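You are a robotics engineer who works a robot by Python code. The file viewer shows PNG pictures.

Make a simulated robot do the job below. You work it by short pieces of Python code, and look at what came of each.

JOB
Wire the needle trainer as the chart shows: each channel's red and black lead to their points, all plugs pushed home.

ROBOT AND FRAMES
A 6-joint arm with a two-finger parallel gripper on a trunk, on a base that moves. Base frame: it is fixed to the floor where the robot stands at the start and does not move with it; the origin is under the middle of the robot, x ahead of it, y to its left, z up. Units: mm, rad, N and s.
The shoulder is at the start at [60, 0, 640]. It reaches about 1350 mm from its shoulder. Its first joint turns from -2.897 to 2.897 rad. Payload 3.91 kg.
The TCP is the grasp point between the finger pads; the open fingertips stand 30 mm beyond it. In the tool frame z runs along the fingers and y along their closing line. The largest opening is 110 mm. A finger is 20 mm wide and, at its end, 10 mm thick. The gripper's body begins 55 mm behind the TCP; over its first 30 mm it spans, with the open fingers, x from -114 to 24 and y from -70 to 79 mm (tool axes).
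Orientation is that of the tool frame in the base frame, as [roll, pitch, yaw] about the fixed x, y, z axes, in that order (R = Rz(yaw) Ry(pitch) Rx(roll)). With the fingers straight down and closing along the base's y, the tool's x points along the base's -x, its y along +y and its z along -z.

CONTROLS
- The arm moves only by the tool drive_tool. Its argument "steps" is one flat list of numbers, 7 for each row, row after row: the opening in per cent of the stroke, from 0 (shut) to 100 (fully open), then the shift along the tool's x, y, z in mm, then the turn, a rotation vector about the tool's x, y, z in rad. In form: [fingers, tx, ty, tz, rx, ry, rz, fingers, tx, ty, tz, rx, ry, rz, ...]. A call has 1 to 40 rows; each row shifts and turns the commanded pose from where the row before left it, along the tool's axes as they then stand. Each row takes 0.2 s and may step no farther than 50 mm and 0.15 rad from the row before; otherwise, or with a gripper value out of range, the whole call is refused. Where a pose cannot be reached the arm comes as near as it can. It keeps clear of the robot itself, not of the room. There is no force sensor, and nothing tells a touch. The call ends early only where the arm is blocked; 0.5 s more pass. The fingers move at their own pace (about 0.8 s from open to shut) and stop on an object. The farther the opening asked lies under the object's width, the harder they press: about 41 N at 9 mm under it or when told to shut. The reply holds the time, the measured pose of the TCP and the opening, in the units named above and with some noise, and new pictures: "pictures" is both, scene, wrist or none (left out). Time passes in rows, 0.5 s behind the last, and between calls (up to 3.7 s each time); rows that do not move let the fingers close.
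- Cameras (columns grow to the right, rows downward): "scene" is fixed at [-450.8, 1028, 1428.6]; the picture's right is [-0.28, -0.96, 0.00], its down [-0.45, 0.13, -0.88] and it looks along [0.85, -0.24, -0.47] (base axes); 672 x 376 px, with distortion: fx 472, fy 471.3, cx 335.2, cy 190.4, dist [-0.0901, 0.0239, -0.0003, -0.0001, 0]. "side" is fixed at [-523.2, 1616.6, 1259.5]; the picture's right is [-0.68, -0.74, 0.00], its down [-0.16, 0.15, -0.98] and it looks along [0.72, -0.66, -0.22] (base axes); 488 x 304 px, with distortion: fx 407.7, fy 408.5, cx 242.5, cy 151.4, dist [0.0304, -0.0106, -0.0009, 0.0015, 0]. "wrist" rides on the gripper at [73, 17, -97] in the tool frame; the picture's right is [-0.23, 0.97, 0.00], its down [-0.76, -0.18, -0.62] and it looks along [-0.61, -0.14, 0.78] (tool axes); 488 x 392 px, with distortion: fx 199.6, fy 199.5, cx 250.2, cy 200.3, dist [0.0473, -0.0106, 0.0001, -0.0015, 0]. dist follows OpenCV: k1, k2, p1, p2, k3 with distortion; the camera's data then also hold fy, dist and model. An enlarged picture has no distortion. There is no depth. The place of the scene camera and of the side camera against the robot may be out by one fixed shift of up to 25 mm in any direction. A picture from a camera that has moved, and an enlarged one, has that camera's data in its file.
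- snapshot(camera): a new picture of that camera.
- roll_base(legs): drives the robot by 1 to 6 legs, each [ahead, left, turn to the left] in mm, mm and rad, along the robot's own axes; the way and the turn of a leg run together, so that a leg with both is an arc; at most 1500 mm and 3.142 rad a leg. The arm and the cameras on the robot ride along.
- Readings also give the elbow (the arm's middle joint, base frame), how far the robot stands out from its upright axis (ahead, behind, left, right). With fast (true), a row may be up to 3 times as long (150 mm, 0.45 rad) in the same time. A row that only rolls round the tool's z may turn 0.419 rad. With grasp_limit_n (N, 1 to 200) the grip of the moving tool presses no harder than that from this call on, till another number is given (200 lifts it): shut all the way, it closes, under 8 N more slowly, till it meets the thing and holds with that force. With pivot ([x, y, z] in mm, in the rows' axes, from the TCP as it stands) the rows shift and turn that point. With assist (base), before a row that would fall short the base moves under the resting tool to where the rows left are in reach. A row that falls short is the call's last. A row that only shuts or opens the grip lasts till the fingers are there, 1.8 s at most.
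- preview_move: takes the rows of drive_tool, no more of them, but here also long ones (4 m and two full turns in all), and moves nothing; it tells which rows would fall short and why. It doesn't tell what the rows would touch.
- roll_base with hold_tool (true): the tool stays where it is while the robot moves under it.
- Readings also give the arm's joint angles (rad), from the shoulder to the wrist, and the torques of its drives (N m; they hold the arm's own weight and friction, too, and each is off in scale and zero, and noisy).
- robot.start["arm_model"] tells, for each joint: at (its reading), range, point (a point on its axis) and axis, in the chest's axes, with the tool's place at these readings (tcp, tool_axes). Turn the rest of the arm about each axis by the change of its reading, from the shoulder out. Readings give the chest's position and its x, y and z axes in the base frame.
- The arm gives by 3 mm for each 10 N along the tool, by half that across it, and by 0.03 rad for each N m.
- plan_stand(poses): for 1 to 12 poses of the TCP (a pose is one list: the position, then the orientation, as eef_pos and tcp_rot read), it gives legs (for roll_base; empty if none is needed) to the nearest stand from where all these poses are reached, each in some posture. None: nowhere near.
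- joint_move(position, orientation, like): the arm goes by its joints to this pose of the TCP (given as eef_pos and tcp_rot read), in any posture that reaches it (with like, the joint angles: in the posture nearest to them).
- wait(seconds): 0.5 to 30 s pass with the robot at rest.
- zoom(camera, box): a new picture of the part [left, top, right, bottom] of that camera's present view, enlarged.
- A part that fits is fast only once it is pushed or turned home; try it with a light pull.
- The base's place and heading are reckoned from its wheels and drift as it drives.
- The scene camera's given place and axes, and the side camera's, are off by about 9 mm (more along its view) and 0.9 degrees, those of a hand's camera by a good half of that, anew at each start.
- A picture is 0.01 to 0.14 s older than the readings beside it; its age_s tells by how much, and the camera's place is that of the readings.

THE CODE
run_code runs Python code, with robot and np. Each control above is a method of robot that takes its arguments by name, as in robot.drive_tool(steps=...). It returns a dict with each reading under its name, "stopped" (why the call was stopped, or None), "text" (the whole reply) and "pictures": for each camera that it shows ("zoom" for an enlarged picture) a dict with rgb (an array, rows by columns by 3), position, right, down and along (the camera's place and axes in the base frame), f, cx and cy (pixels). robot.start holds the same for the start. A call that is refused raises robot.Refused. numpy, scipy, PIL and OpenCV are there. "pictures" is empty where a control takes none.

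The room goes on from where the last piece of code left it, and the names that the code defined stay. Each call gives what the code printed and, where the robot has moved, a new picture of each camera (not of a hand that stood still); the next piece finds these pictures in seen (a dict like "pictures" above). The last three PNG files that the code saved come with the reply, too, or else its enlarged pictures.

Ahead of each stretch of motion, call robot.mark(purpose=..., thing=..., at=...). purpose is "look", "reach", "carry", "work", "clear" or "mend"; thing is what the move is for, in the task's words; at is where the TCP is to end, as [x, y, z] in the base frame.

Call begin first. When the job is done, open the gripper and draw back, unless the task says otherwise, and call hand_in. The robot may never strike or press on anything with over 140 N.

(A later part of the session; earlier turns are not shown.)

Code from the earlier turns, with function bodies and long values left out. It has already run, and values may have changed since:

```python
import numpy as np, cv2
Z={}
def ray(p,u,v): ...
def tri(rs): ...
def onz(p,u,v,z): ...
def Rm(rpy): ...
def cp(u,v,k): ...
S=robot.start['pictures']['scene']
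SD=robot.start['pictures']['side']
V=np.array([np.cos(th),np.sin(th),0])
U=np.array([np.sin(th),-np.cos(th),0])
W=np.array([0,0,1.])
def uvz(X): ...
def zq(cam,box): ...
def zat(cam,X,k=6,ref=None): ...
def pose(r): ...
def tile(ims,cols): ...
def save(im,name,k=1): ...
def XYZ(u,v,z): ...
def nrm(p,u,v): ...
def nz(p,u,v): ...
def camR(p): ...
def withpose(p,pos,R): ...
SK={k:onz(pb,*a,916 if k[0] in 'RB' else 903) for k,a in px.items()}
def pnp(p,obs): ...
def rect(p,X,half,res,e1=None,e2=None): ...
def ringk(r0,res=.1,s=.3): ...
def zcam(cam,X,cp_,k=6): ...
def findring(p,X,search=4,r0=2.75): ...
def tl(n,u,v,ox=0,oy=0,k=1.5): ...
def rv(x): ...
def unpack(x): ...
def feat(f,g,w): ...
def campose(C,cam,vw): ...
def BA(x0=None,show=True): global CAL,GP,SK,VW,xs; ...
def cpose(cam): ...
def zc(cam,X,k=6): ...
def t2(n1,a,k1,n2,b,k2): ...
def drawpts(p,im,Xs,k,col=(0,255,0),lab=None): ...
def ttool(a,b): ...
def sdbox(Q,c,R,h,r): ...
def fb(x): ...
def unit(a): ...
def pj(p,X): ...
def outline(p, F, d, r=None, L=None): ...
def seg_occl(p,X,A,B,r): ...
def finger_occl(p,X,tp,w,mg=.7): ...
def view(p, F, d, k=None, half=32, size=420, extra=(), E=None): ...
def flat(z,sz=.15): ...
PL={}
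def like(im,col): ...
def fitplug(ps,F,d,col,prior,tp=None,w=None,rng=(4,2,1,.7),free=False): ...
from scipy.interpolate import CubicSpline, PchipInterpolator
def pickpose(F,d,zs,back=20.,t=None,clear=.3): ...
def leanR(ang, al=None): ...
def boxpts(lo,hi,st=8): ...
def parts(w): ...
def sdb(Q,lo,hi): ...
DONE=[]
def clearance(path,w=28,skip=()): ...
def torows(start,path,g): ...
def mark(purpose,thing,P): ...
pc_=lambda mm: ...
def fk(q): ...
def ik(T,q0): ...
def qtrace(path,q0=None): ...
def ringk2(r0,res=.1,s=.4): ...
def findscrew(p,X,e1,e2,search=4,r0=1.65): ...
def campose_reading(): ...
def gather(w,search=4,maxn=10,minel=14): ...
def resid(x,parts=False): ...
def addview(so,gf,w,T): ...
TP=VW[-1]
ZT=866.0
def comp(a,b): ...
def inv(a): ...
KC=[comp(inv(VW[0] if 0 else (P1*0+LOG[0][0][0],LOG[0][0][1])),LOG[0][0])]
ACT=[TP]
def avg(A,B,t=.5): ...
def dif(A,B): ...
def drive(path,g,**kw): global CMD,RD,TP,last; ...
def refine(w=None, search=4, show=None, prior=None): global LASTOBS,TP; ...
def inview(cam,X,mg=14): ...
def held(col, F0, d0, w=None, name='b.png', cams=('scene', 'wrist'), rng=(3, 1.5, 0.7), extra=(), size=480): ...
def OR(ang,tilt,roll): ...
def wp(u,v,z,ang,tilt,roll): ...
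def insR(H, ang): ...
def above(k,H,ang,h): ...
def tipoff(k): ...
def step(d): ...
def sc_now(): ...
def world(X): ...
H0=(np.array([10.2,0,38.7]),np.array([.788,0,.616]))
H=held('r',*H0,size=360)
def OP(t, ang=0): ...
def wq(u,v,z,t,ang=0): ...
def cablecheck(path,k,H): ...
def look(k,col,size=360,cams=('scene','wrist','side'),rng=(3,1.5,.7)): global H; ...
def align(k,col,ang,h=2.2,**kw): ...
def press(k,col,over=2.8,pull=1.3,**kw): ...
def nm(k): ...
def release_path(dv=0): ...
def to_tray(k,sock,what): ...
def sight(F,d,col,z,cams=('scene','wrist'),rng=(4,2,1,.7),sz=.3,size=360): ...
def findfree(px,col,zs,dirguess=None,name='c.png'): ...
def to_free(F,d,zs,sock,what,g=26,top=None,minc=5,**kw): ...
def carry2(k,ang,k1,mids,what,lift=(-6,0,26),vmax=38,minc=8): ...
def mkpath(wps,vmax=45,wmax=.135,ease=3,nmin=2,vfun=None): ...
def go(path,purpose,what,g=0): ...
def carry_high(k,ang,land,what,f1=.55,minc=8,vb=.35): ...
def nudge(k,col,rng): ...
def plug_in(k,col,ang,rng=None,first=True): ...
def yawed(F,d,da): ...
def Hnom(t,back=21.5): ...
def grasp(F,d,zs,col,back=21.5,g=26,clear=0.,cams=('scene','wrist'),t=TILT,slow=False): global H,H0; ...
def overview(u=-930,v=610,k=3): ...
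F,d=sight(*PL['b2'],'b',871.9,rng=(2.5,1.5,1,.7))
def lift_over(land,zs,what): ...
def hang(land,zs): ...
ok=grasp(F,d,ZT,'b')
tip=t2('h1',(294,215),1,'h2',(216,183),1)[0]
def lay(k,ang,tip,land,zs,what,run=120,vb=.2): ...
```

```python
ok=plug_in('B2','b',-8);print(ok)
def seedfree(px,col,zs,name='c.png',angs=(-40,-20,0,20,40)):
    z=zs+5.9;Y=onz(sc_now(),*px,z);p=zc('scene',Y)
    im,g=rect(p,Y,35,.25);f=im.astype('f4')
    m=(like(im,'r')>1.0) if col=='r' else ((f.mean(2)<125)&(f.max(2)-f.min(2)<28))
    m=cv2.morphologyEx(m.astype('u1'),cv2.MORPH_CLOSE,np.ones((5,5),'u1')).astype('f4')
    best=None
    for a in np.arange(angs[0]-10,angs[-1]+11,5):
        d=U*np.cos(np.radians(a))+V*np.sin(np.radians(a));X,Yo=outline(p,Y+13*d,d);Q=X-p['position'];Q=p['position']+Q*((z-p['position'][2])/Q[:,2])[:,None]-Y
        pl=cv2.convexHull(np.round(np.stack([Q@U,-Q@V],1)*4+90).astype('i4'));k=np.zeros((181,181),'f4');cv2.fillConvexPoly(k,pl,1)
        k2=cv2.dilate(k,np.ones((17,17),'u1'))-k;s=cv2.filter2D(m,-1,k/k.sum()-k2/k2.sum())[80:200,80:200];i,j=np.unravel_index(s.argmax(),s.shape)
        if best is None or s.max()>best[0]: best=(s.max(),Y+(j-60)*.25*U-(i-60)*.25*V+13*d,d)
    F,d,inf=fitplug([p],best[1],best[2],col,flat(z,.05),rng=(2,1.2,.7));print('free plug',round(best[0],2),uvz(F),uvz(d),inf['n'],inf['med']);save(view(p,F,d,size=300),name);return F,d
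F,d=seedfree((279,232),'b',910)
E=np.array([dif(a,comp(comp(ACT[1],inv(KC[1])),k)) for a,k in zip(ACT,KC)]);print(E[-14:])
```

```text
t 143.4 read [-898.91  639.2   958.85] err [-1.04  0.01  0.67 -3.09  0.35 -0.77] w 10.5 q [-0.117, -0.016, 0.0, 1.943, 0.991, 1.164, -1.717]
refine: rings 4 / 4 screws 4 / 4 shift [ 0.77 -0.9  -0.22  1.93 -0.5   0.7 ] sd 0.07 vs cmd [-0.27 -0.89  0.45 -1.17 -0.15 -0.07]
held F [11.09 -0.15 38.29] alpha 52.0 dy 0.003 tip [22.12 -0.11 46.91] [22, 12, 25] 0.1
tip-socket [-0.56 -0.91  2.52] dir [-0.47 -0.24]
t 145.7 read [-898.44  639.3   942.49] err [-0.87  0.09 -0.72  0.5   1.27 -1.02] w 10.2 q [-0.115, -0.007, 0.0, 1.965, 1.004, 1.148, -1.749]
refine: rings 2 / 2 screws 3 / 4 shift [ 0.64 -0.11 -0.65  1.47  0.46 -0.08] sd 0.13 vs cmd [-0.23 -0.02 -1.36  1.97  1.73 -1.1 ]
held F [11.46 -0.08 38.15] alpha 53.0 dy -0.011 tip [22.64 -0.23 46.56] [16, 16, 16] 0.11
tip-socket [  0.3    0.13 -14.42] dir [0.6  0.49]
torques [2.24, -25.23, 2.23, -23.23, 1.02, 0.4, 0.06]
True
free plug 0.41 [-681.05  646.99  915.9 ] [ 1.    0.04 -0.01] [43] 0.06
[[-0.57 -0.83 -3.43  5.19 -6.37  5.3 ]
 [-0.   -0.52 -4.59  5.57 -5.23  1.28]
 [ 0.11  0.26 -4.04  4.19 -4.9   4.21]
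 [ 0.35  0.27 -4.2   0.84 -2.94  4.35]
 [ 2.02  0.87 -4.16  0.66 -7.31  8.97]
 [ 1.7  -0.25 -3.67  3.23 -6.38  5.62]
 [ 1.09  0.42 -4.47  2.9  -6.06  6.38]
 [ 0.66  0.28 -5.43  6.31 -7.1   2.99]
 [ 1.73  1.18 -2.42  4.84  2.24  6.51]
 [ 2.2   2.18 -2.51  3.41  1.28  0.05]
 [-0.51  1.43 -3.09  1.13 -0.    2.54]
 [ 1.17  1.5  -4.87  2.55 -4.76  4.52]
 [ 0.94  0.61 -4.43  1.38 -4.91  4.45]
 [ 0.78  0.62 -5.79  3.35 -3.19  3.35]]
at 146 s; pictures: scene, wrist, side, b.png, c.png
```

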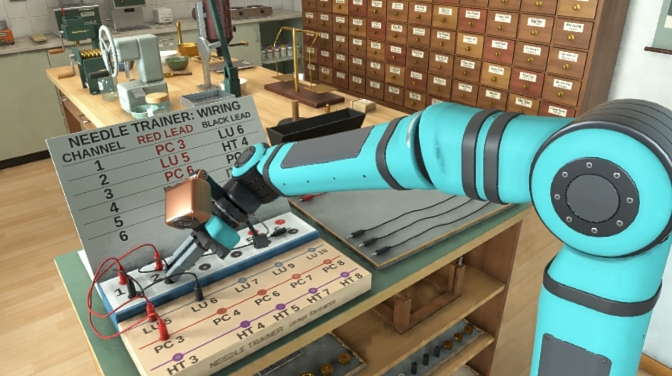

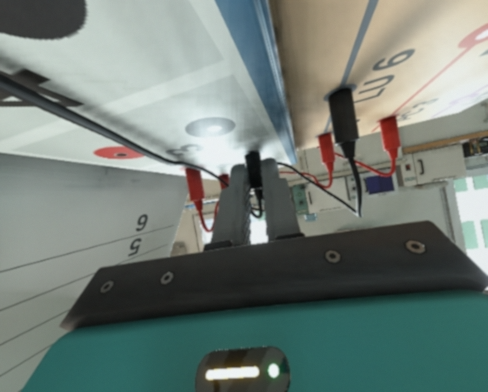

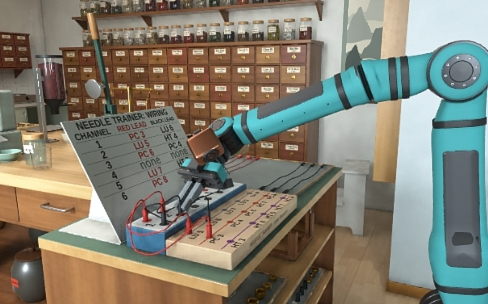

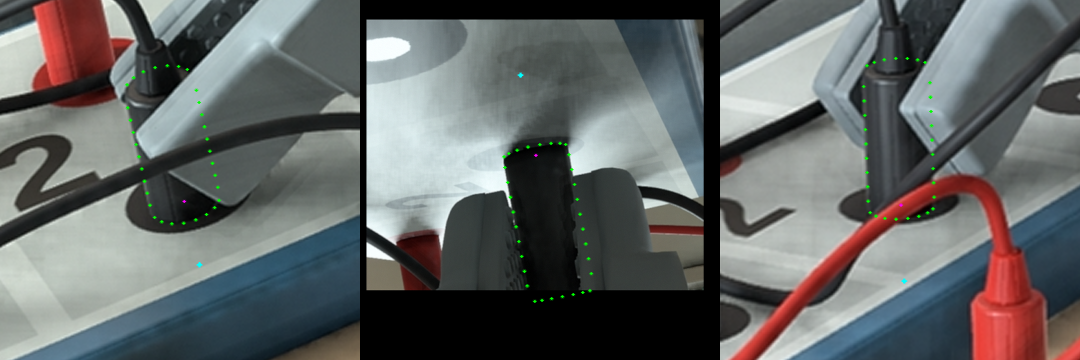

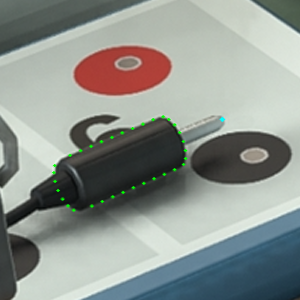

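```python
to_free(F,d,910,'B2','free plug of the channel 2 black lead')
F,d=sight(F,d,'b',915.9,rng=(2.5,1.5,.7))
```

```text
16 {'fing': (24.3, 'box', 11), 'hand': (82.7, 'box', 11), 'brown': (35.1, 'box', 11), 'cam': (129.8, 'box', 0), 'wrist': (120.7, 'box', 11)} {'fing': (0.3, 'box', 0), 'hand': (58.7, 'box', 0), 'brown': (12.7, 'box', 0), 'cam': (150.3, 'box', 0), 'wrist': (96.7, 'box', 0)}
q min [-0.28 -0.03  0.    1.68 -0.64  1.16 -1.74] max [-0.09  0.05  0.    1.96  1.    1.51 -1.22] step [0.02 0.01 0.   0.06 0.16 0.04 0.08]
t 150.1 read [-714.36  645.37  965.04] err [-0.74 -0.37  0.94 -1.89  1.78  1.71] w 26.7 q [-0.279, 0.038, 0.0, 1.801, -0.644, 1.496, -1.225]
refine: rings 8 / 8 screws 0 / 0 shift [ 0.6  -0.04  0.28  0.36 -2.31  1.63] sd 0.15 vs cmd [-0.14 -0.41  1.23 -1.54 -0.54  3.34]
plug [-680.94  647.24  915.71] [1.   0.03 0.  ] [37, 52] 0.1
at 150 s; pictures: scene, wrist, side, a.png
```

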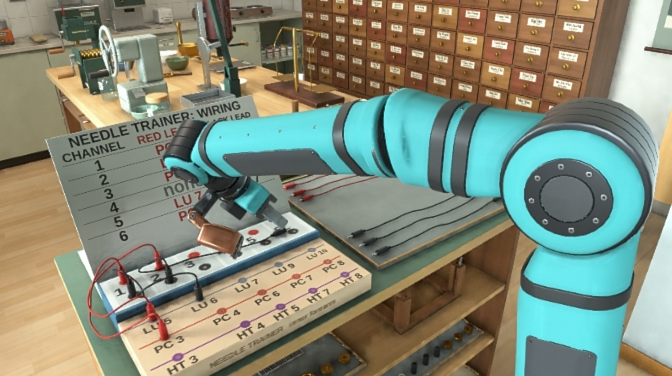

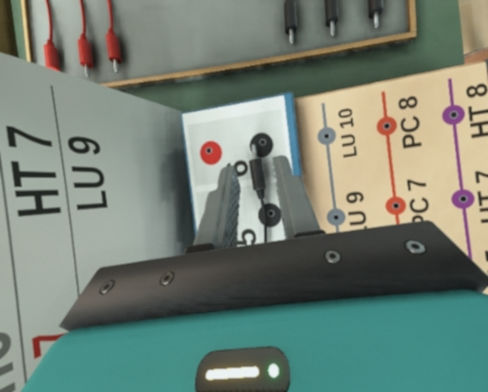

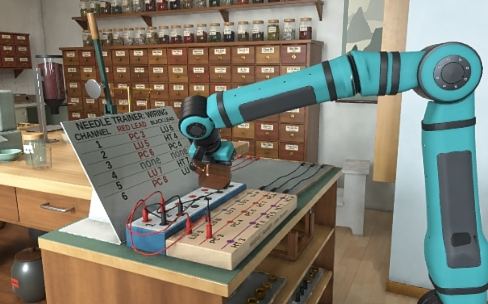

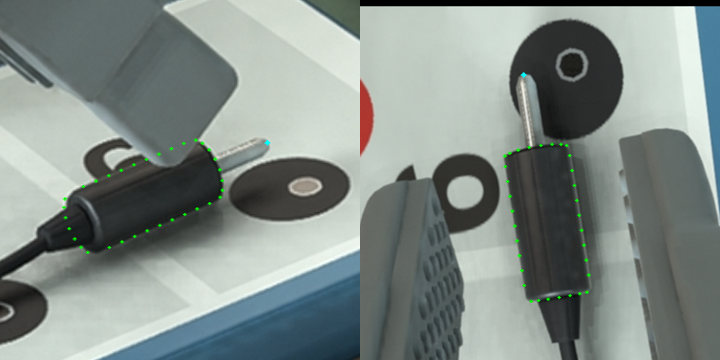

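```python
ok=grasp(F,d,910,'b')
if ok:
    carry2('HT4',-10,'B2',[(-790,635,1090,-10,0),(-925,610,1205,20,-4),(-985,530,1135,40,-8),(-950,462,1050,49,-10),(-872,470,1000,51,-10)],'black lead plug to HT 4');look('HT4','b',rng=(2,1.2,.7));overview(-900,580,2.6)
```

```text
t 151.9 read [-715.12  647.86  939.9 ] err [-2.1   1.44  0.11 -1.49 -2.28 -3.05] w 10.7 q [-0.279, 0.054, 0.0, 1.831, -0.646, 1.47, -1.183]
refine: rings 5 / 5 screws 0 / 1 shift [ 0.63 -0.68 -0.14  1.25 -2.93  1.53] sd 0.16 vs cmd [-1.47  0.76 -0.03 -0.24 -5.2  -1.53]
held F [11.35  0.24 39.92] alpha 49.1 dy 0.007 tip [21.93  0.34 49.09] [14, 16] 0.05
axis over corner 5.3 back 22.9
23 {'fing': (33.1, 'arm', 20), 'hand': (74.4, 'arm', 20), 'brown': (72.2, 'B2', 0), 'cam': (45.9, 'arm', 20), 'wrist': (101.2, 'arm', 20)}
q min [-0.38 -0.33  0.    1.32 -0.65  1.13 -1.73] max [-0.03  0.06  0.    2.21  0.97  1.71 -1.11] step [0.09 0.06 0.   0.12 0.13 0.11 0.1 ]
span 252
t 157.1 read [-840.74  479.7   957.15] err [2.33 0.03 1.88 2.46 1.87 1.81] w 10.7 q [-0.023, -0.302, 0.0, 2.208, 0.97, 1.222, -1.733]
refine: rings 5 / 5 screws 4 / 4 shift [ 0.31 -0.34 -0.52  0.19 -2.77 -0.86] sd 0.08 vs cmd [ 2.64 -0.32  1.36  2.65 -0.9   0.95]
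held F [13.    0.02 39.06] alpha 56.5 dy 0.01 tip [24.67  0.16 46.79] [29, 18, 30] 0.09
tip-socket [ 5.44 -0.61 12.62] dir [ 4.38 -1.16]
at 157 s; pictures: scene, wrist, side, b.png, c.png
```

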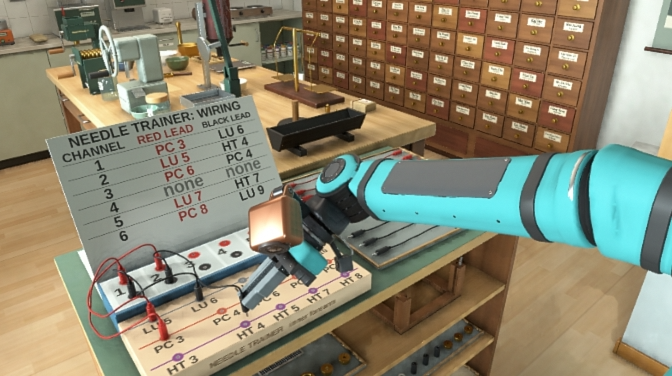

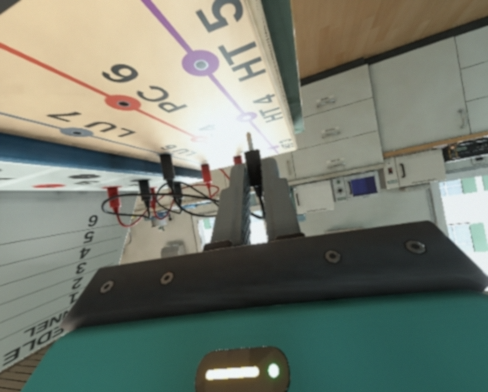

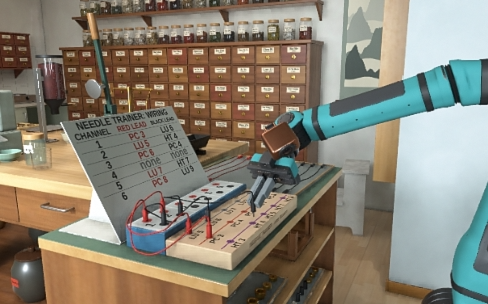

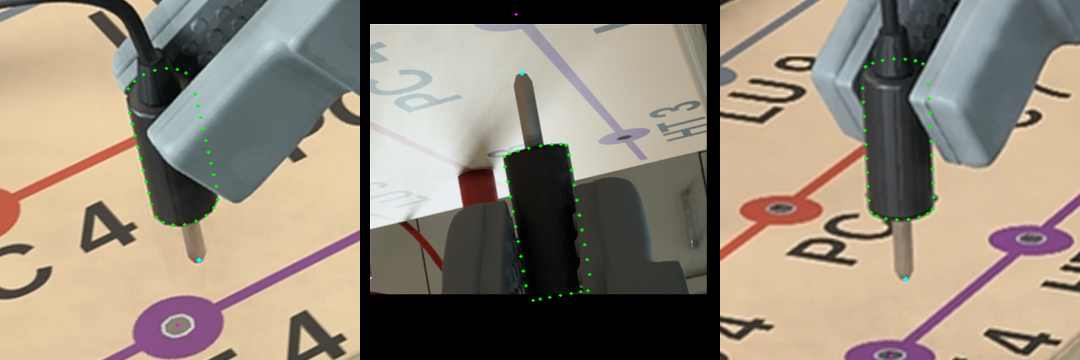

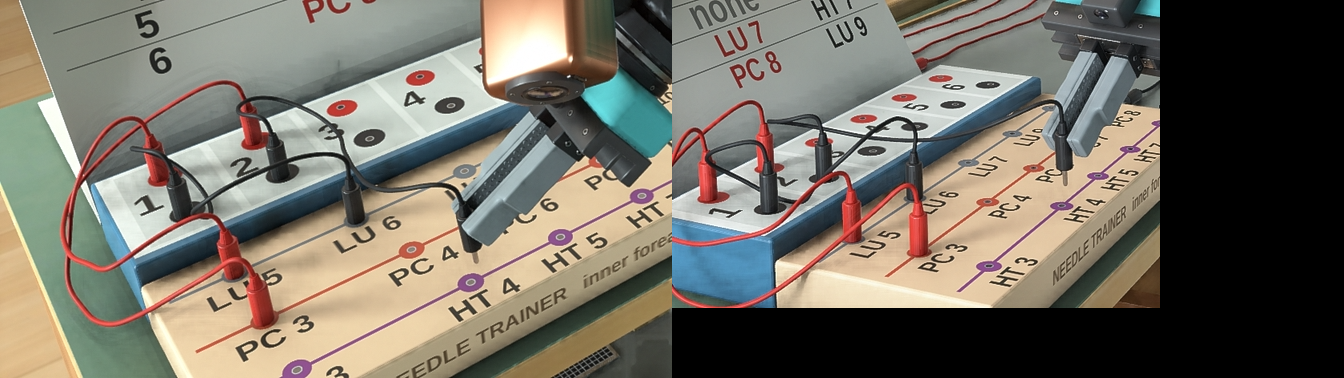

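```python
print(clearance([above('HT4',H,-20,-17)],22))
T=above('HT4',H,-20,8);drive(mkpath([TP,T],vmax=10,wmax=.08,ease=1),0);look('HT4','b',rng=(2,1.2,.7))
ok=plug_in('HT4','b',-20);print(ok);overview(-900,580,2.6)
```

```text
{'fing': (4.3, 'arm', 0), 'hand': (39.7, 'arm', 0), 'brown': (112.7, 'arm', 0), 'cam': (24.9, 'arm', 0), 'wrist': (64.6, 'arm', 0)}
t 158.3 read [-845.44  474.62  950.9 ] err [-2.   -0.11  0.75 -2.77  9.38 -2.84] w 10.7 q [-0.03, -0.36, 0.0, 2.286, 1.093, 1.072, -1.695]
refine: rings 4 / 4 screws 3 / 4 shift [ 1.2  -0.12 -0.87  0.01 -2.56  1.28] sd 0.1 vs cmd [-0.8  -0.23 -0.12 -2.77  6.82 -1.57]
held F [13.02 -0.06 39.02] alpha 56.6 dy -0.005 tip [24.71 -0.13 46.73] [29, 18, 33] 0.1
tip-socket [-0.93 -0.08  8.03] dir [-0.02  0.57]
t 159.0 read [-844.24  474.85  945.19] err [-0.93 -0.24  0.89 -3.85  0.57 -2.29] w 10.7 q [-0.028, -0.353, 0.0, 2.292, 1.091, 1.073, -1.695]
refine: rings 2 / 2 screws 3 / 4 shift [ 0.69  0.17 -1.24  2.25 -0.82 -0.98] sd 0.12 vs cmd [-0.24 -0.06 -0.35 -1.6  -0.25 -3.27]
held F [13.01 -0.02 38.99] alpha 56.7 dy -0.008 tip [24.71 -0.12 46.69] [29, 18, 32] 0.05
tip-socket [-0.17 -0.07  1.85] dir [0.13 0.05]
t 161.2 read [-843.52  475.85  929.44] err [-0.15  0.76  0.24 -0.82  0.08 -1.99] w 10.7 q [-0.028, -0.346, 0.0, 2.316, 1.107, 1.056, -1.73]
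refine: rings 0 / 0 screws 3 / 4 shift [ 0.31 -0.78 -1.6   0.52  0.34 -0.05] sd 0.31 vs cmd [ 0.16 -0.02 -1.36 -0.31  0.42 -2.04]
held F [12.97 -0.1  39.17] alpha 56.1 dy 0.002 tip [24.58 -0.07 46.98] [27, 18, 33] 0.06
tip-socket [ -0.16   0.07 -14.32] dir [-0.63 -0.27]
torques [-0.66, -4.58, 2.39, -21.12, 1.63, 1.08, -0.11]
True
at 161 s; pictures: scene, wrist, side, b.png, c.png
```

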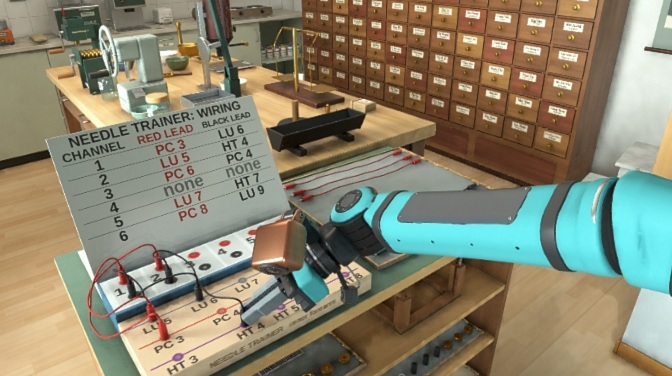

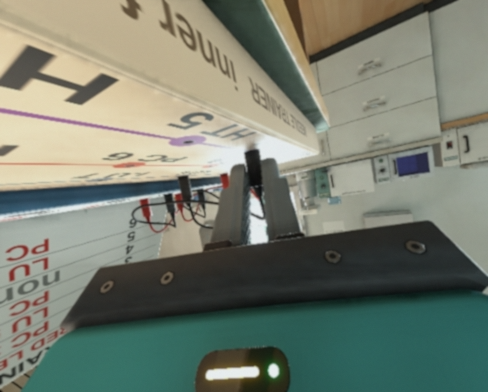

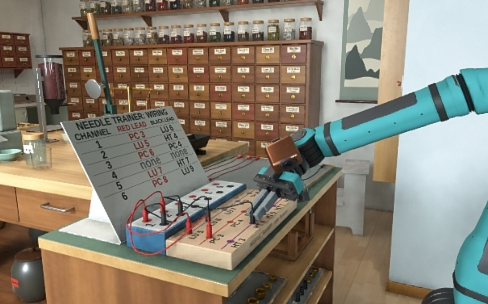

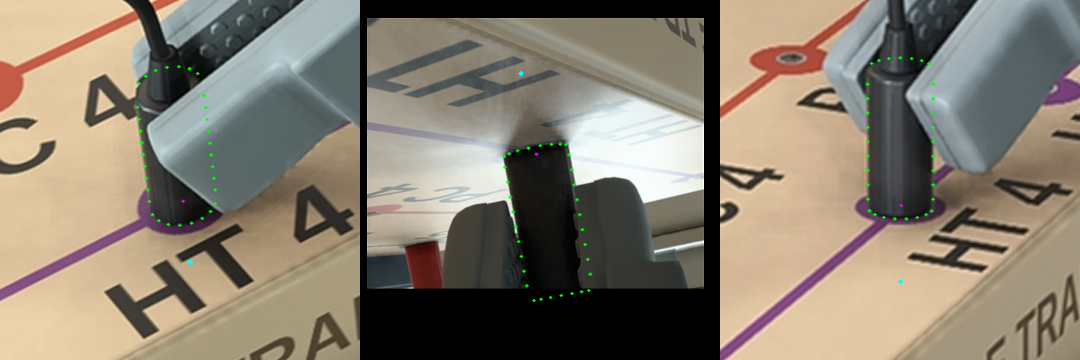

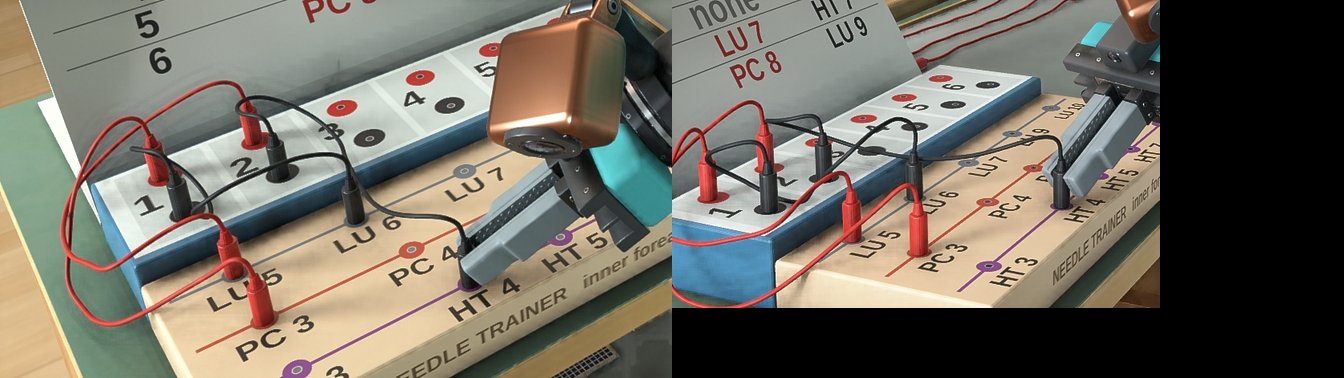

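```python
to_tray('b3','HT4','black lead for channel 3')
F,d=sight(*PL['b3'],'b',871.9,rng=(2.5,1.5,1,.7))
COL={'R1':'r','PC3':'r','R2':'r','LU5':'r','R3':'r','PC6':'r','R5':'r','LU7':'r','R6':'r','PC8':'r','B1':'b','LU6':'b','B2':'b','HT4':'b','B3':'b','PC4':'b','B5':'b','HT7':'b','B6':'b','LU9':'b'}
def audit(ks,name='b.png',size=170):
    ims=[];ims2=[]
    for k in ks:
        ps=[zc('scene',SK[k]+12*W),zc('side',SK[k]+12*W)]
        F,d,inf=fitplug(ps,SK[k].copy(),-W,COL[k],lambda F,d:np.r_[(F-SK[k])[:2]/.4,d[:2]/.03],rng=(2.5,1.2,.7))
        print(k,'gap',round((F-SK[k])[2],2),'tilt',round(np.degrees(np.arccos(-d[2])),1),inf['n'],inf['med'],end=' | ')
        for p,l in zip(ps,(ims,ims2)):
            im=view(p,SK[k]+5*W*0,-W,half=24,size=size);cv2.putText(im,k,(2,14),0,.5,(0,0,255),2);l.append(im)
    print();save(tile(ims+ims2,len(ks)),name)
audit(DONE)
Y=XYZ(-885,580,930);Z['h1']=zc('scene',Y,4);Z['h2']=zc('side',Y,6);save(tile([Z['h1']['rgb'],Z['h2']['rgb']],2),'c.png',1.25)
```

```text
25 {'fing': (24.3, 'tray', 20), 'hand': (82.7, 'tray', 20), 'brown': (33.4, 'tray', 20), 'cam': (124.7, 'arm', 0), 'wrist': (120.7, 'tray', 20)}
q min [-0.01 -0.38  0.    1.82  0.59  1.07 -1.72] max [0.48 0.06 0.   2.31 1.1  1.59 1.02] step [0.03 0.03 0.   0.06 0.07 0.04 0.19]
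t 168.2 read [-516.79  596.45  923.48] err [-1.22  1.81  3.39  3.81  0.04  8.14] w 25.5 q [0.478, 0.051, 0.0, 1.869, 0.595, 1.541, 1.018]
refine: rings 2 / 2 screws 8 / 8 shift [ 0.06 -0.04 -0.84  1.54  0.64  0.13] sd 0.21 vs cmd [-1.15  1.77  2.54  5.35  0.67  8.27]
plug [-547.52  596.9   871.82] [-1.    0.05  0.  ] [52, 52] 0.17
PC3 gap -1.4 tilt 0.7 [41, 47] 0.14 | R1 gap -0.52 tilt 0.5 [40, 43] 0.1 | LU5 gap -0.21 tilt 0.9 [44, 48] 0.1 | R2 gap -0.68 tilt 0.2 [40, 41] 0.12 | B1 gap -1.25 tilt 0.6 [41, 44] 0.15 | LU6 gap 0.09 tilt 1.4 [39, 40] 0.13 | B2 gap -1.28 tilt 0.6 [32, 44] 0.16 | HT4 gap -0.47 tilt 0.8 [51, 50] 0.16 |
at 168 s; pictures: scene, wrist, side, a.png, b.png, c.png
```

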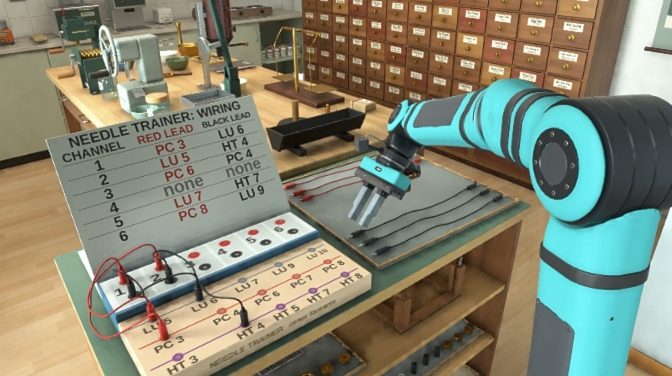

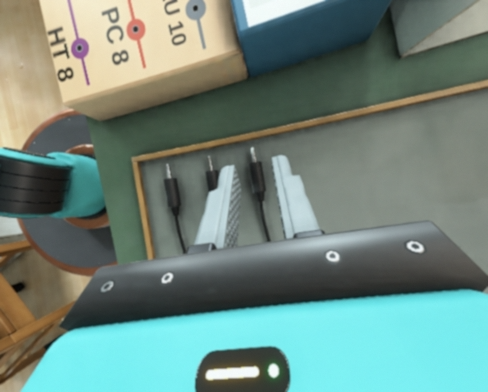

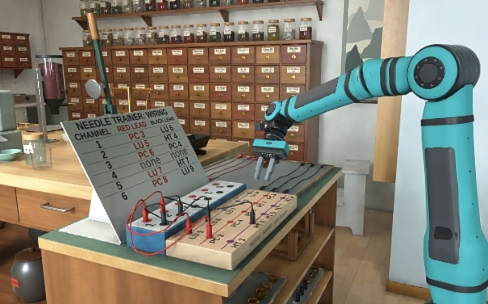

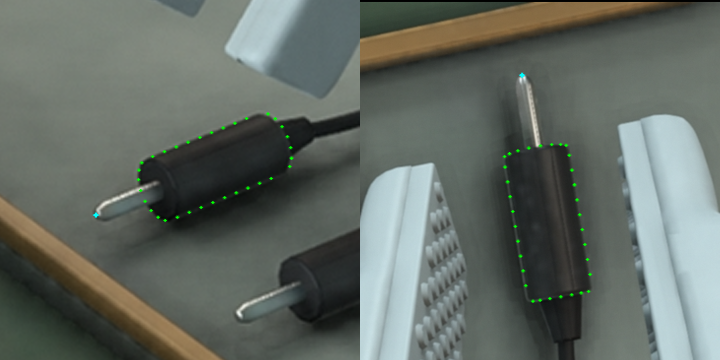

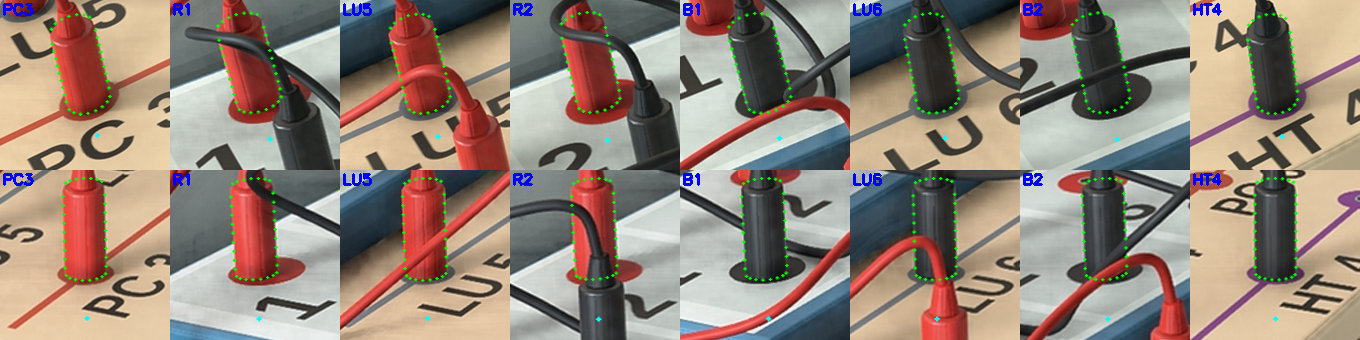

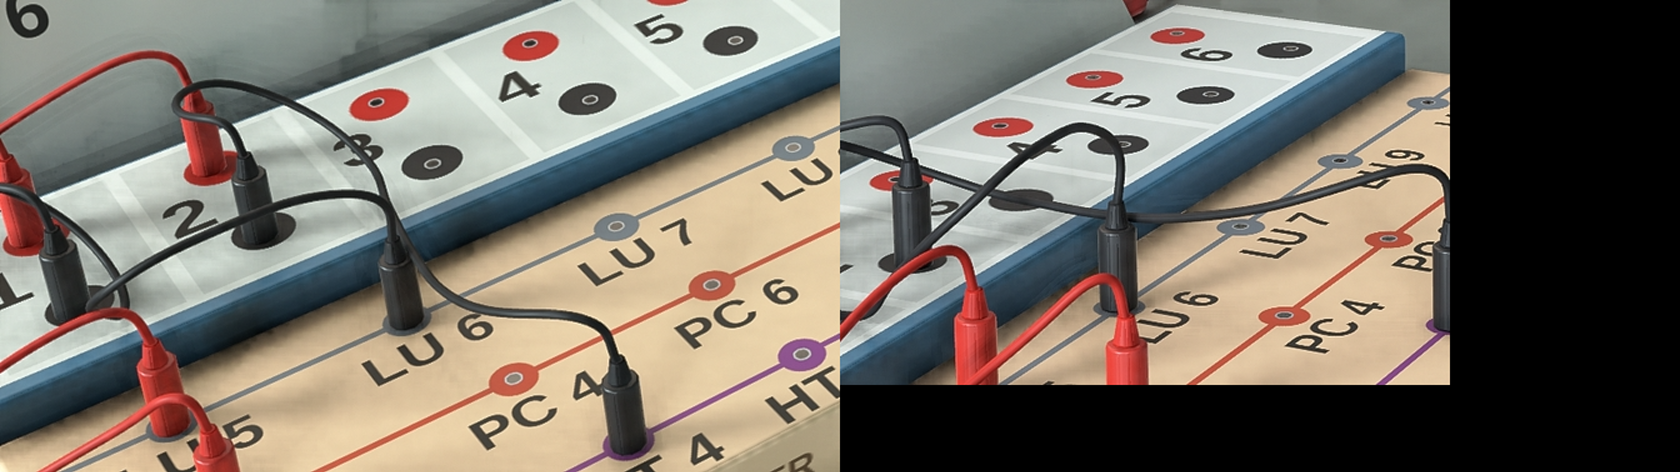

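```python
def cable3d(n1,a,n2,b,k=1.25,ox=840):
    b=np.array(b,float);t=np.arange(len(b));tt_=np.linspace(0,len(b)-1,400);B=np.stack([PchipInterpolator(t,b[:,i])(tt_) for i in (0,1)],1)
    rb=[ray(Z[n2],*cp(q[0]-ox,q[1],k)) for q in B]
    for q in a:
        r=ray(Z[n1],*cp(*q,k));res=[tri([r,x]) for x in rb];e=np.array([x[1][0] for x in res])
        idx=[i for i in range(1,399) if e[i]<=e[i-1] and e[i]<e[i+1] and e[i]<1.5]
        print(q,[uvz(res[i][0]).round(0) for i in idx])
cable3d('h1',[(605,330),(570,315),(520,313),(480,309),(450,295),(425,265),(400,225),(380,180),(355,140),(310,110),(260,90)],'h2',[(1448,200),(1440,178),(1420,170),(1380,180),(1330,197),(1270,211),(1200,218),(1140,218),(1080,212),(1020,200),(960,182),(900,163),(840,148)])
print({k:uvz(SK[k]).round(1) for k in ('PC4','B3','R3','PC6','LU7','HT4','LU6')})
```

```text
(605, 330) [array([-869.,  485.,  941.])]
(570, 315) [array([-877.,  492.,  947.])]
(520, 313) [array([-885.,  510.,  940.])]
(480, 309) [array([-892.,  526.,  935.])]
(450, 295) [array([-894.,  544.,  931.])]
(425, 265) [array([-891.,  570.,  925.])]
(400, 225) [array([-886.,  601.,  921.])]
(380, 180) [array([-880.,  632.,  920.])]
(355, 140) [array([-878.,  657.,  922.])]
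(310, 110) [array([-886.,  675.,  929.])]
(260, 90) []
{'PC4': array([-881.5,  534. ,  895.8]), 'B3': array([-857. ,  641.7,  909.9]), 'R3': array([-856.4,  691.7,  910. ]), 'PC6': array([-806.5,  533. ,  895.8]), 'LU7': array([-815.8,  583.1,  895.8]), 'HT4': array([-867.2,  483.7,  895.7]), 'LU6': array([-895.9,  584.1,  895.9])}
at 168 s; pictures: none, as the robot has not moved
```

```python
ok=grasp(F,d,ZT,'b')
def lift_over(land,zs,what):
    u,v,z=uvz(TP[0]);tu,tv=land[0]+13,land[1]-52;zt=zs+353+22
    wps=[TP,wp(u,v,z+30,-4,38,176),wp(u+20,v-2,1100,-20,38,112),wp(u+20,v+.1*(tv-v),1240,-36,38,60),wp((u+tu)/2+15,(v+tv)/2,max(zt,1286)+3,-36,40,34),wp(tu,tv,zt,-32,42,18)]
    path=mkpath(wps,vmax=40,wmax=.143,vfun=lambda p:np.interp(p[2],[1080,1200,1260,1290],[44,21,21,26]))
    c=clearance(path[2:],11);print(len(path),c);Q=qtrace(path)
    assert min(x[0] for x in c.values())>8 and Q[:,5].max()<1.97
    mark('carry',what,path[-1][0]);drive(path,0)
if ok: lift_over((-655,668),910,'black lead for channel 3');hang((-655,668),910)
```

```text
t 170.1 read [-515.04  594.35  896.05] err [ 0.44 -0.83  0.26  0.76  1.65  0.04] w 9.9 q [0.483, 0.063, 0.0, 1.906, 0.595, 1.504, 0.988]
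refine: rings 1 / 1 screws 8 / 8 shift [ 0.14 -0.29 -0.39  0.45  1.15  1.15] sd 0.26 vs cmd [ 0.57 -1.12 -0.13  1.2   2.8   1.18]
held F [10.59  0.28 38.97] alpha 51.2 dy 0.003 tip [21.5   0.32 47.74] [30, 14] 0.18
axis over corner 5.6 back 21.7
23 {'fing': (53.7, 'tray', 0), 'hand': (107.4, 'tray', 0), 'brown': (72.9, 'tray', 0), 'cam': (190.5, 'box', 0), 'wrist': (152.8, 'tray', 0)}
q min [ 0.29 -0.07  0.    1.3   0.59  1.52 -0.87] max [0.53 0.06 0.   1.89 0.7  1.71 0.98] step [0.04 0.02 0.   0.05 0.02 0.02 0.12]
t 175.3 read [-645.05  619.46 1285.18] err [-3.05  3.46  0.18 -2.43 -4.29 -6.  ] w 10.1 q [0.279, -0.072, 0.0, 1.344, 0.695, 1.616, -0.857]
at 176 s; pictures: scene, wrist, side, b.png, c.png
```

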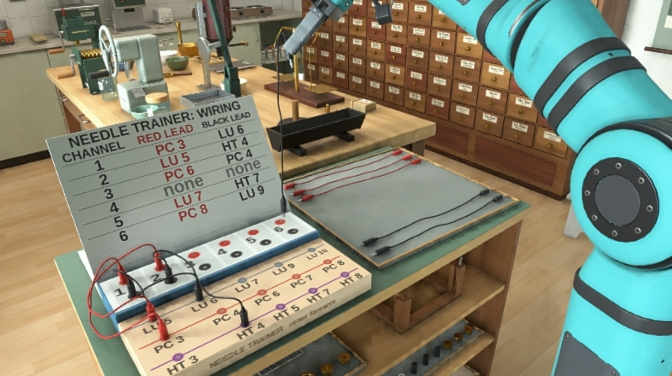

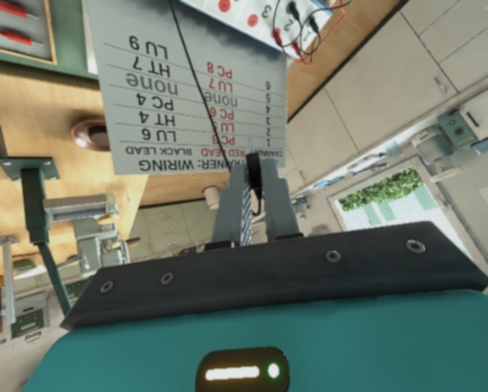

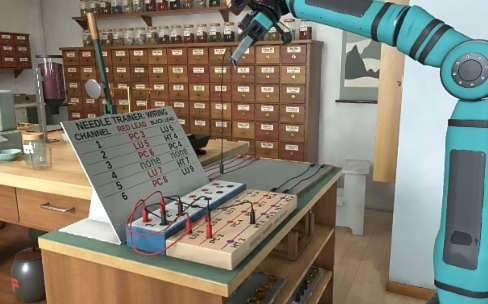

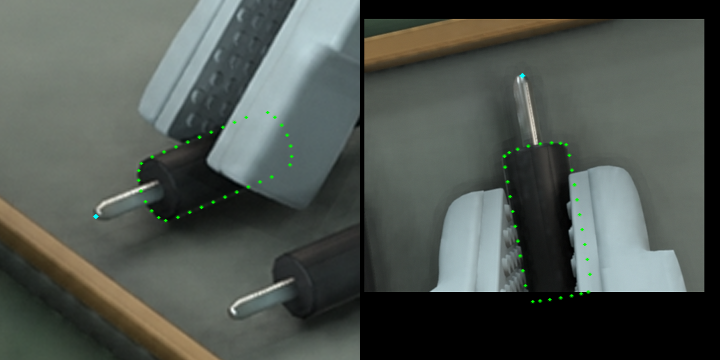

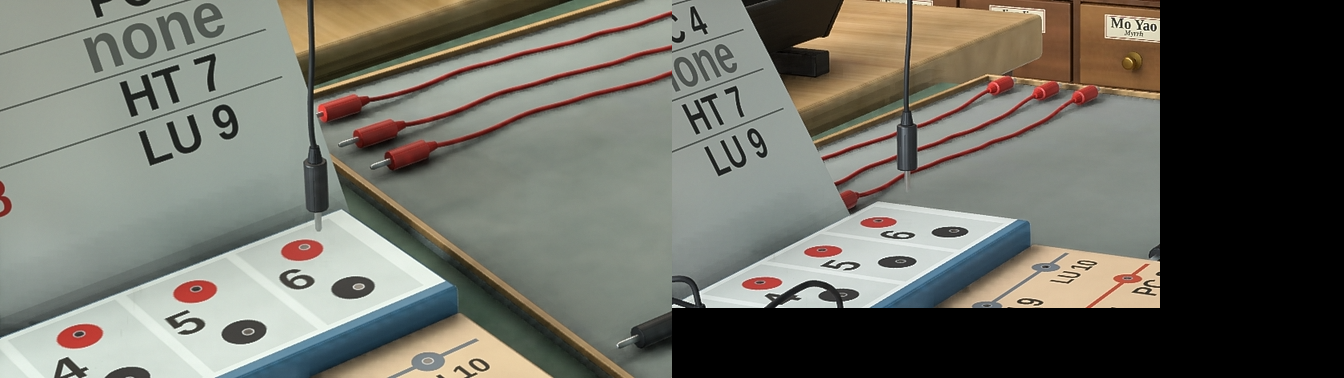

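```python
tip=t2('h1',(319,231),1,'h2',(236,192),1)[0];print(tip,tip-uvz(TP[0]))
def lay(k,ang,tip,land,zs,what,run=120,vb=.2,off=(0,0),h=12):
    u,v,z=uvz(TP[0]);pre=above(k,(H[0],H0[1]),ang,h);pre=(pre[0]+XYZ(*off,0),pre[1]);u1,v1,z1=uvz(pre[0])
    tu,tv,tz=u+land[0]-tip[0],v+land[1]-tip[1],z-(tip[2]-zs)
    wps=[TP,wp(tu-4,tv,tz-2,-30,43,15),wp(tu-45,tv+.3*vb*(v1-tv),tz-48,-26,45,10),wp(tu-run,tv+vb*(v1-tv),tz-run-25,-14+ang/2,49,2),wp(u1+.07*(tu-u1)+off[0],v1+.1*(tv-v1),z1+60,ang,51,0),pre]
    path=mkpath(wps,vmax=30,wmax=.143,vfun=lambda p:np.interp(p[2],[tz-130,tz-50],[34,18]))
    c=clearance(path,11);c2=clearance([above(k,H,ang,-14)],22);print(len(path),c,c2);Q=qtrace(path)
    assert min(x[0] for x in c.values())>8 and Q[:,5].max()<1.97 and min(x[0] for x in c2.values())>3
    mark('carry',what,pre[0]);drive(path,0)
print(clearance([above('PC4',H,a,-14) for a in (0,)],22),clearance([above('PC4',H,a,-14) for a in (-5,)],22))
lay('PC4',-2,tip,(-650,674),910,'black lead plug to PC 4',vb=.42,off=(6,0));look('PC4','b',rng=(2,1.2,.7));overview(-800,600,2.4)
```

```text
[-668.73  666.49  930.88] [ -23.68   47.03 -354.3 ]
{'fing': (6.0, 'arm', 0), 'hand': (36.6, 'box', 0), 'brown': (79.5, 'HT4', 0), 'cam': (20.8, 'arm', 0), 'wrist': (75.9, 'arm', 0)} {'fing': (6.0, 'arm', 0), 'hand': (39.8, 'box', 0), 'brown': (79.0, 'HT4', 0), 'cam': (20.8, 'arm', 0), 'wrist': (75.9, 'arm', 0)}
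20 {'fing': (28.8, 'HT4', 19), 'hand': (61.0, 'box', 19), 'brown': (105.6, 'HT4', 19), 'cam': (44.7, 'arm', 19), 'wrist': (100.1, 'arm', 19)} {'fing': (6.0, 'arm', 0), 'hand': (37.7, 'box', 0), 'brown': (79.3, 'HT4', 0), 'cam': (20.8, 'arm', 0), 'wrist': (75.9, 'arm', 0)}
q min [-0.04 -0.17  0.    1.35  0.7   1.3  -1.83] max [ 0.31 -0.05  0.    2.1   0.95  1.61 -0.87] step [0.03 0.01 0.   0.06 0.02 0.04 0.09]
t 181.4 read [-849.12  532.85  953.77] err [ 2.22 -0.56 -0.38 -0.52  2.28  3.25] w 10.1 q [-0.033, -0.166, 0.0, 2.101, 0.955, 1.306, -1.831]
refine: rings 2 / 2 screws 4 / 4 shift [-0.09  0.11 -0.52  4.32  0.77 -2.37] sd 0.09 vs cmd [ 2.13 -0.46 -0.89  3.8   3.05  0.88]
held F [10.91  0.22 38.78] alpha 52.7 dy -0.011 tip [22.05  0.06 47.25] [26, 13, 26] 0.09
tip-socket [ 8.52 -0.09 11.05] dir [0.58 0.85]
at 181 s; pictures: scene, wrist, side, b.png, c.png
```

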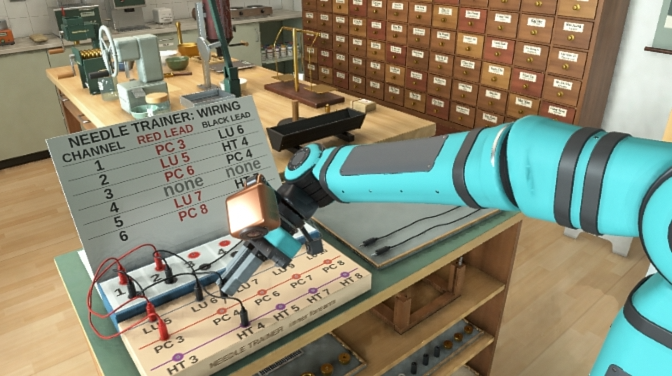

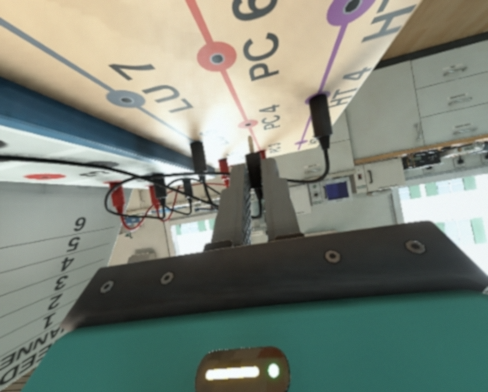

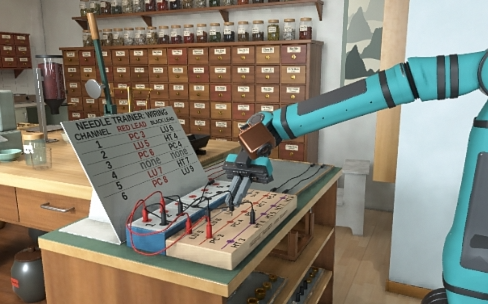

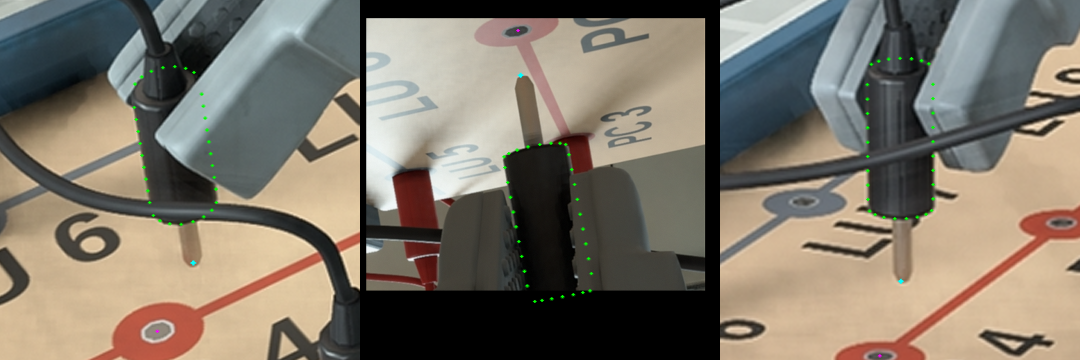

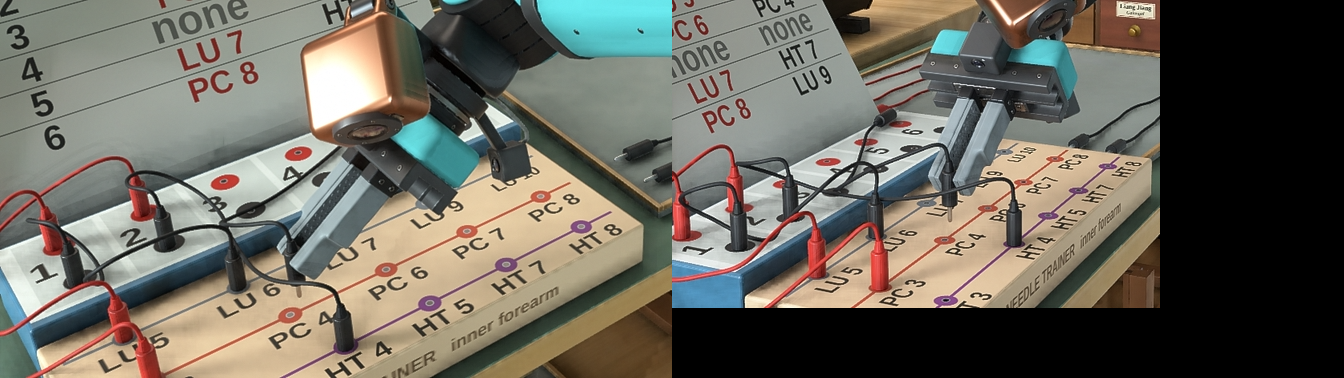

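```python
ok=plug_in('PC4','b',-2);print(ok)
Z['f']=zc('side',XYZ(-690,670,916),6);Z['f2']=zc('scene',XYZ(-690,670,916),6);save(tile([Z['f']['rgb'],Z['f2']['rgb']],2),'c.png')
```

```text
t 182.2 read [-858.82  532.56  945.75] err [-1.56 -1.15  1.59 -3.2  -1.35  4.03] w 10.1 q [-0.049, -0.159, 0.0, 2.112, 0.969, 1.293, -1.829]
refine: rings 2 / 2 screws 4 / 4 shift [ 0.88  0.3  -1.06  3.04  0.23 -1.81] sd 0.1 vs cmd [-0.68 -0.85  0.53 -0.16 -1.12  2.21]
held F [10.86  0.29 38.7 ] alpha 52.8 dy -0.005 tip [22.    0.22 47.17] [26, 14, 29] 0.07
tip-socket [-0.59 -1.07  2.79] dir [ 0.08 -0.38]
t 182.9 read [-858.08  534.2   944.62] err [-0.73  0.27  0.72 -2.87 -0.52  1.8 ] w 10.1 q [-0.049, -0.155, 0.0, 2.11, 0.97, 1.293, -1.833]
refine: rings 2 / 2 screws 4 / 4 shift [ 0.61  0.34 -1.14  1.81  0.27 -1.44] sd 0.13 vs cmd [-0.12  0.61 -0.42 -1.06 -0.25  0.36]
held F [10.87  0.32 38.74] alpha 52.9 dy -0.01 tip [22.03  0.18 47.19] [26, 14, 29] 0.09
tip-socket [-0.11  0.59  1.54] dir [ 0.2  -0.17]
t 185.0 read [-858.26  534.19  928.76] err [-0.91  0.24 -0.28  1.32  3.55 -0.27] w 10.1 q [-0.045, -0.147, 0.0, 2.136, 0.983, 1.276, -1.864]
refine: rings 2 / 3 screws 2 / 4 shift [ 1.58 -0.37 -0.99  0.46 -1.35  1.36] sd 0.13 vs cmd [ 0.67 -0.13 -1.27  1.77  2.2   1.08]
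held F [10.61 -0.02 39.21] alpha 51.7 dy -0.007 tip [21.59 -0.12 47.89] [30, 14, 29] 0.14
tip-socket [ -0.24   0.26 -14.19] dir [-1.13 -0.18]
torques [0.0, -14.25, 2.07, -20.13, 0.53, 0.39, 0.07]
True
at 185 s; pictures: scene, wrist, side, b.png, c.png
```

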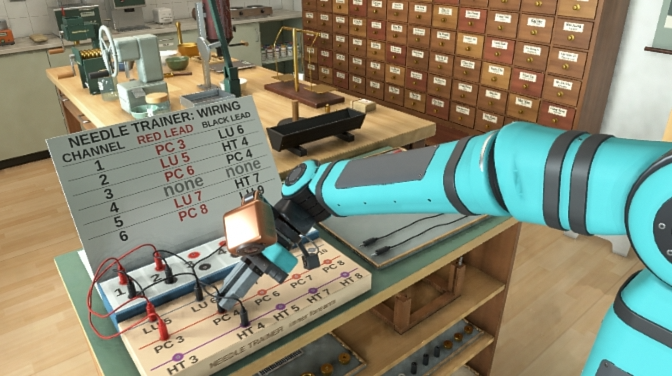

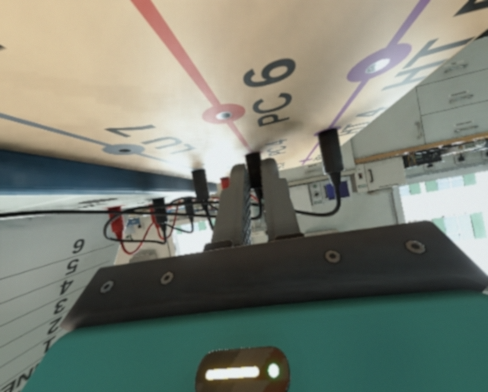

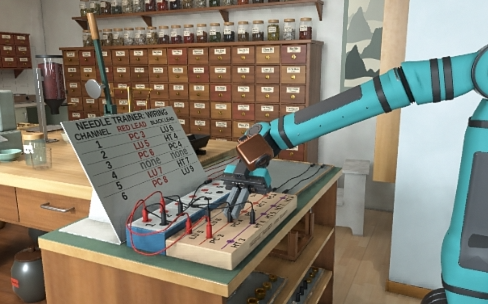

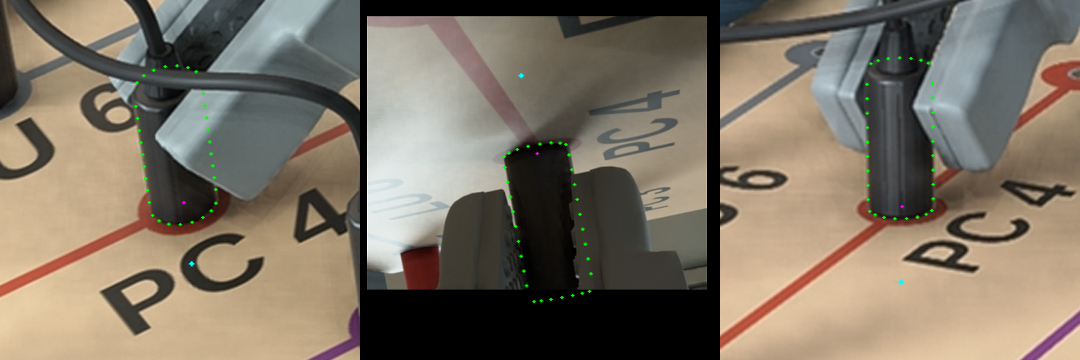

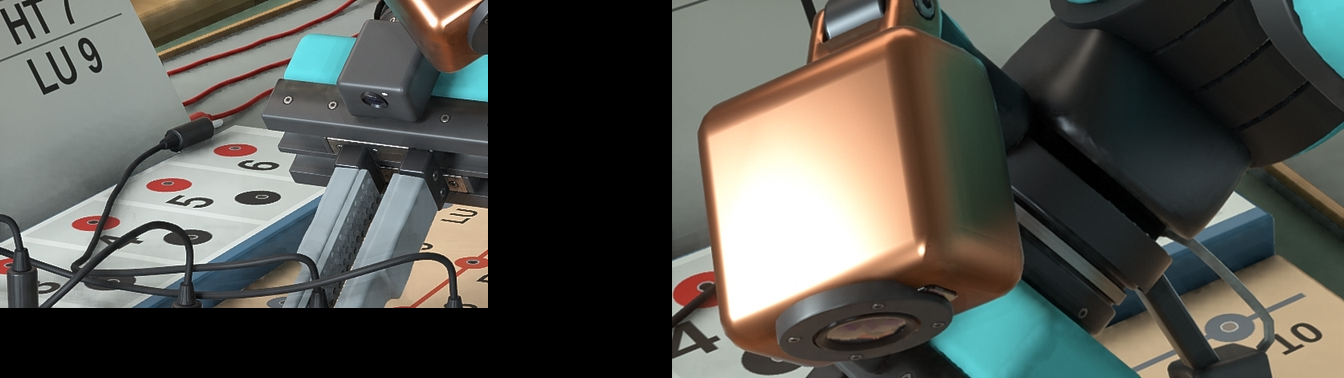

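```python
p=Z['f'];F=onz(p,207,127,915.9);d=unit(F-onz(p,174,140,915.9))
F,d,inf=fitplug([p],F,d,'b',flat(915.9,.05),rng=(3,2,1,.7));print(uvz(F),uvz(d),inf['n'],inf['med'])
print('rear edge',[uvz(onz(p,*q,910)) for q in ((232,126),(60,213),(130,176))])
save(view(p,F,d,size=400,half=40),'c.png')
DONE.append('PC4');print(clearance([pickpose(F,d,910,back=22)],24));DONE.pop()
```

```text
[-656.82  710.45  915.9 ] [ 1.   -0.08 -0.  ] [43] 0.2
rear edge [array([-630.68,  708.9 ,  910.  ]), array([-787.68,  710.97,  910.  ]), array([-726.03,  711.51,  910.  ])]
{'fing': (0.3, 'box', 0), 'hand': (7.1, 'chart', 0), 'brown': (9.4, 'box', 0), 'cam': (105.7, 'chart', 0), 'wrist': (54.7, 'chart', 0)}
at 185 s; pictures: c.png
```

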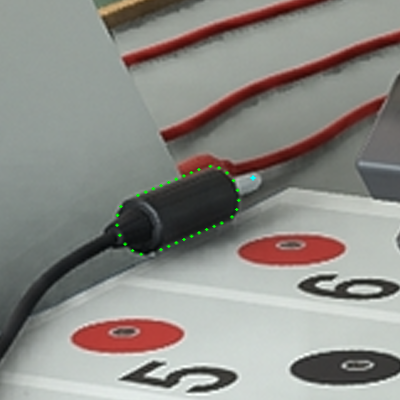

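```python
S0=withpose(S,*CAL['scene']);SD0=withpose(SD,*CAL['side'])
Z['h1']=zq('scene',[30,120,142,183]);Z['h2']=zq('side',[40,105,121,156]);Z['h3']=zq('scene',[190,80,302,143]);Z['h4']=zq('side',[130,90,211,141])
for n,c in (('h1','scene'),('h2','side'),('h3','scene'),('h4','side')): Z[n]=withpose(Z[n],*CAL[c])
Z['h5']=withpose(zq('side',[85,215,166,266]),*CAL['side'])
save(tile([Z[n]['rgb'][:308,:488] for n in ('h1','h2','h3','h4','h5')],3),'c.png')
```

```text
at 185 s; pictures: c.png
```

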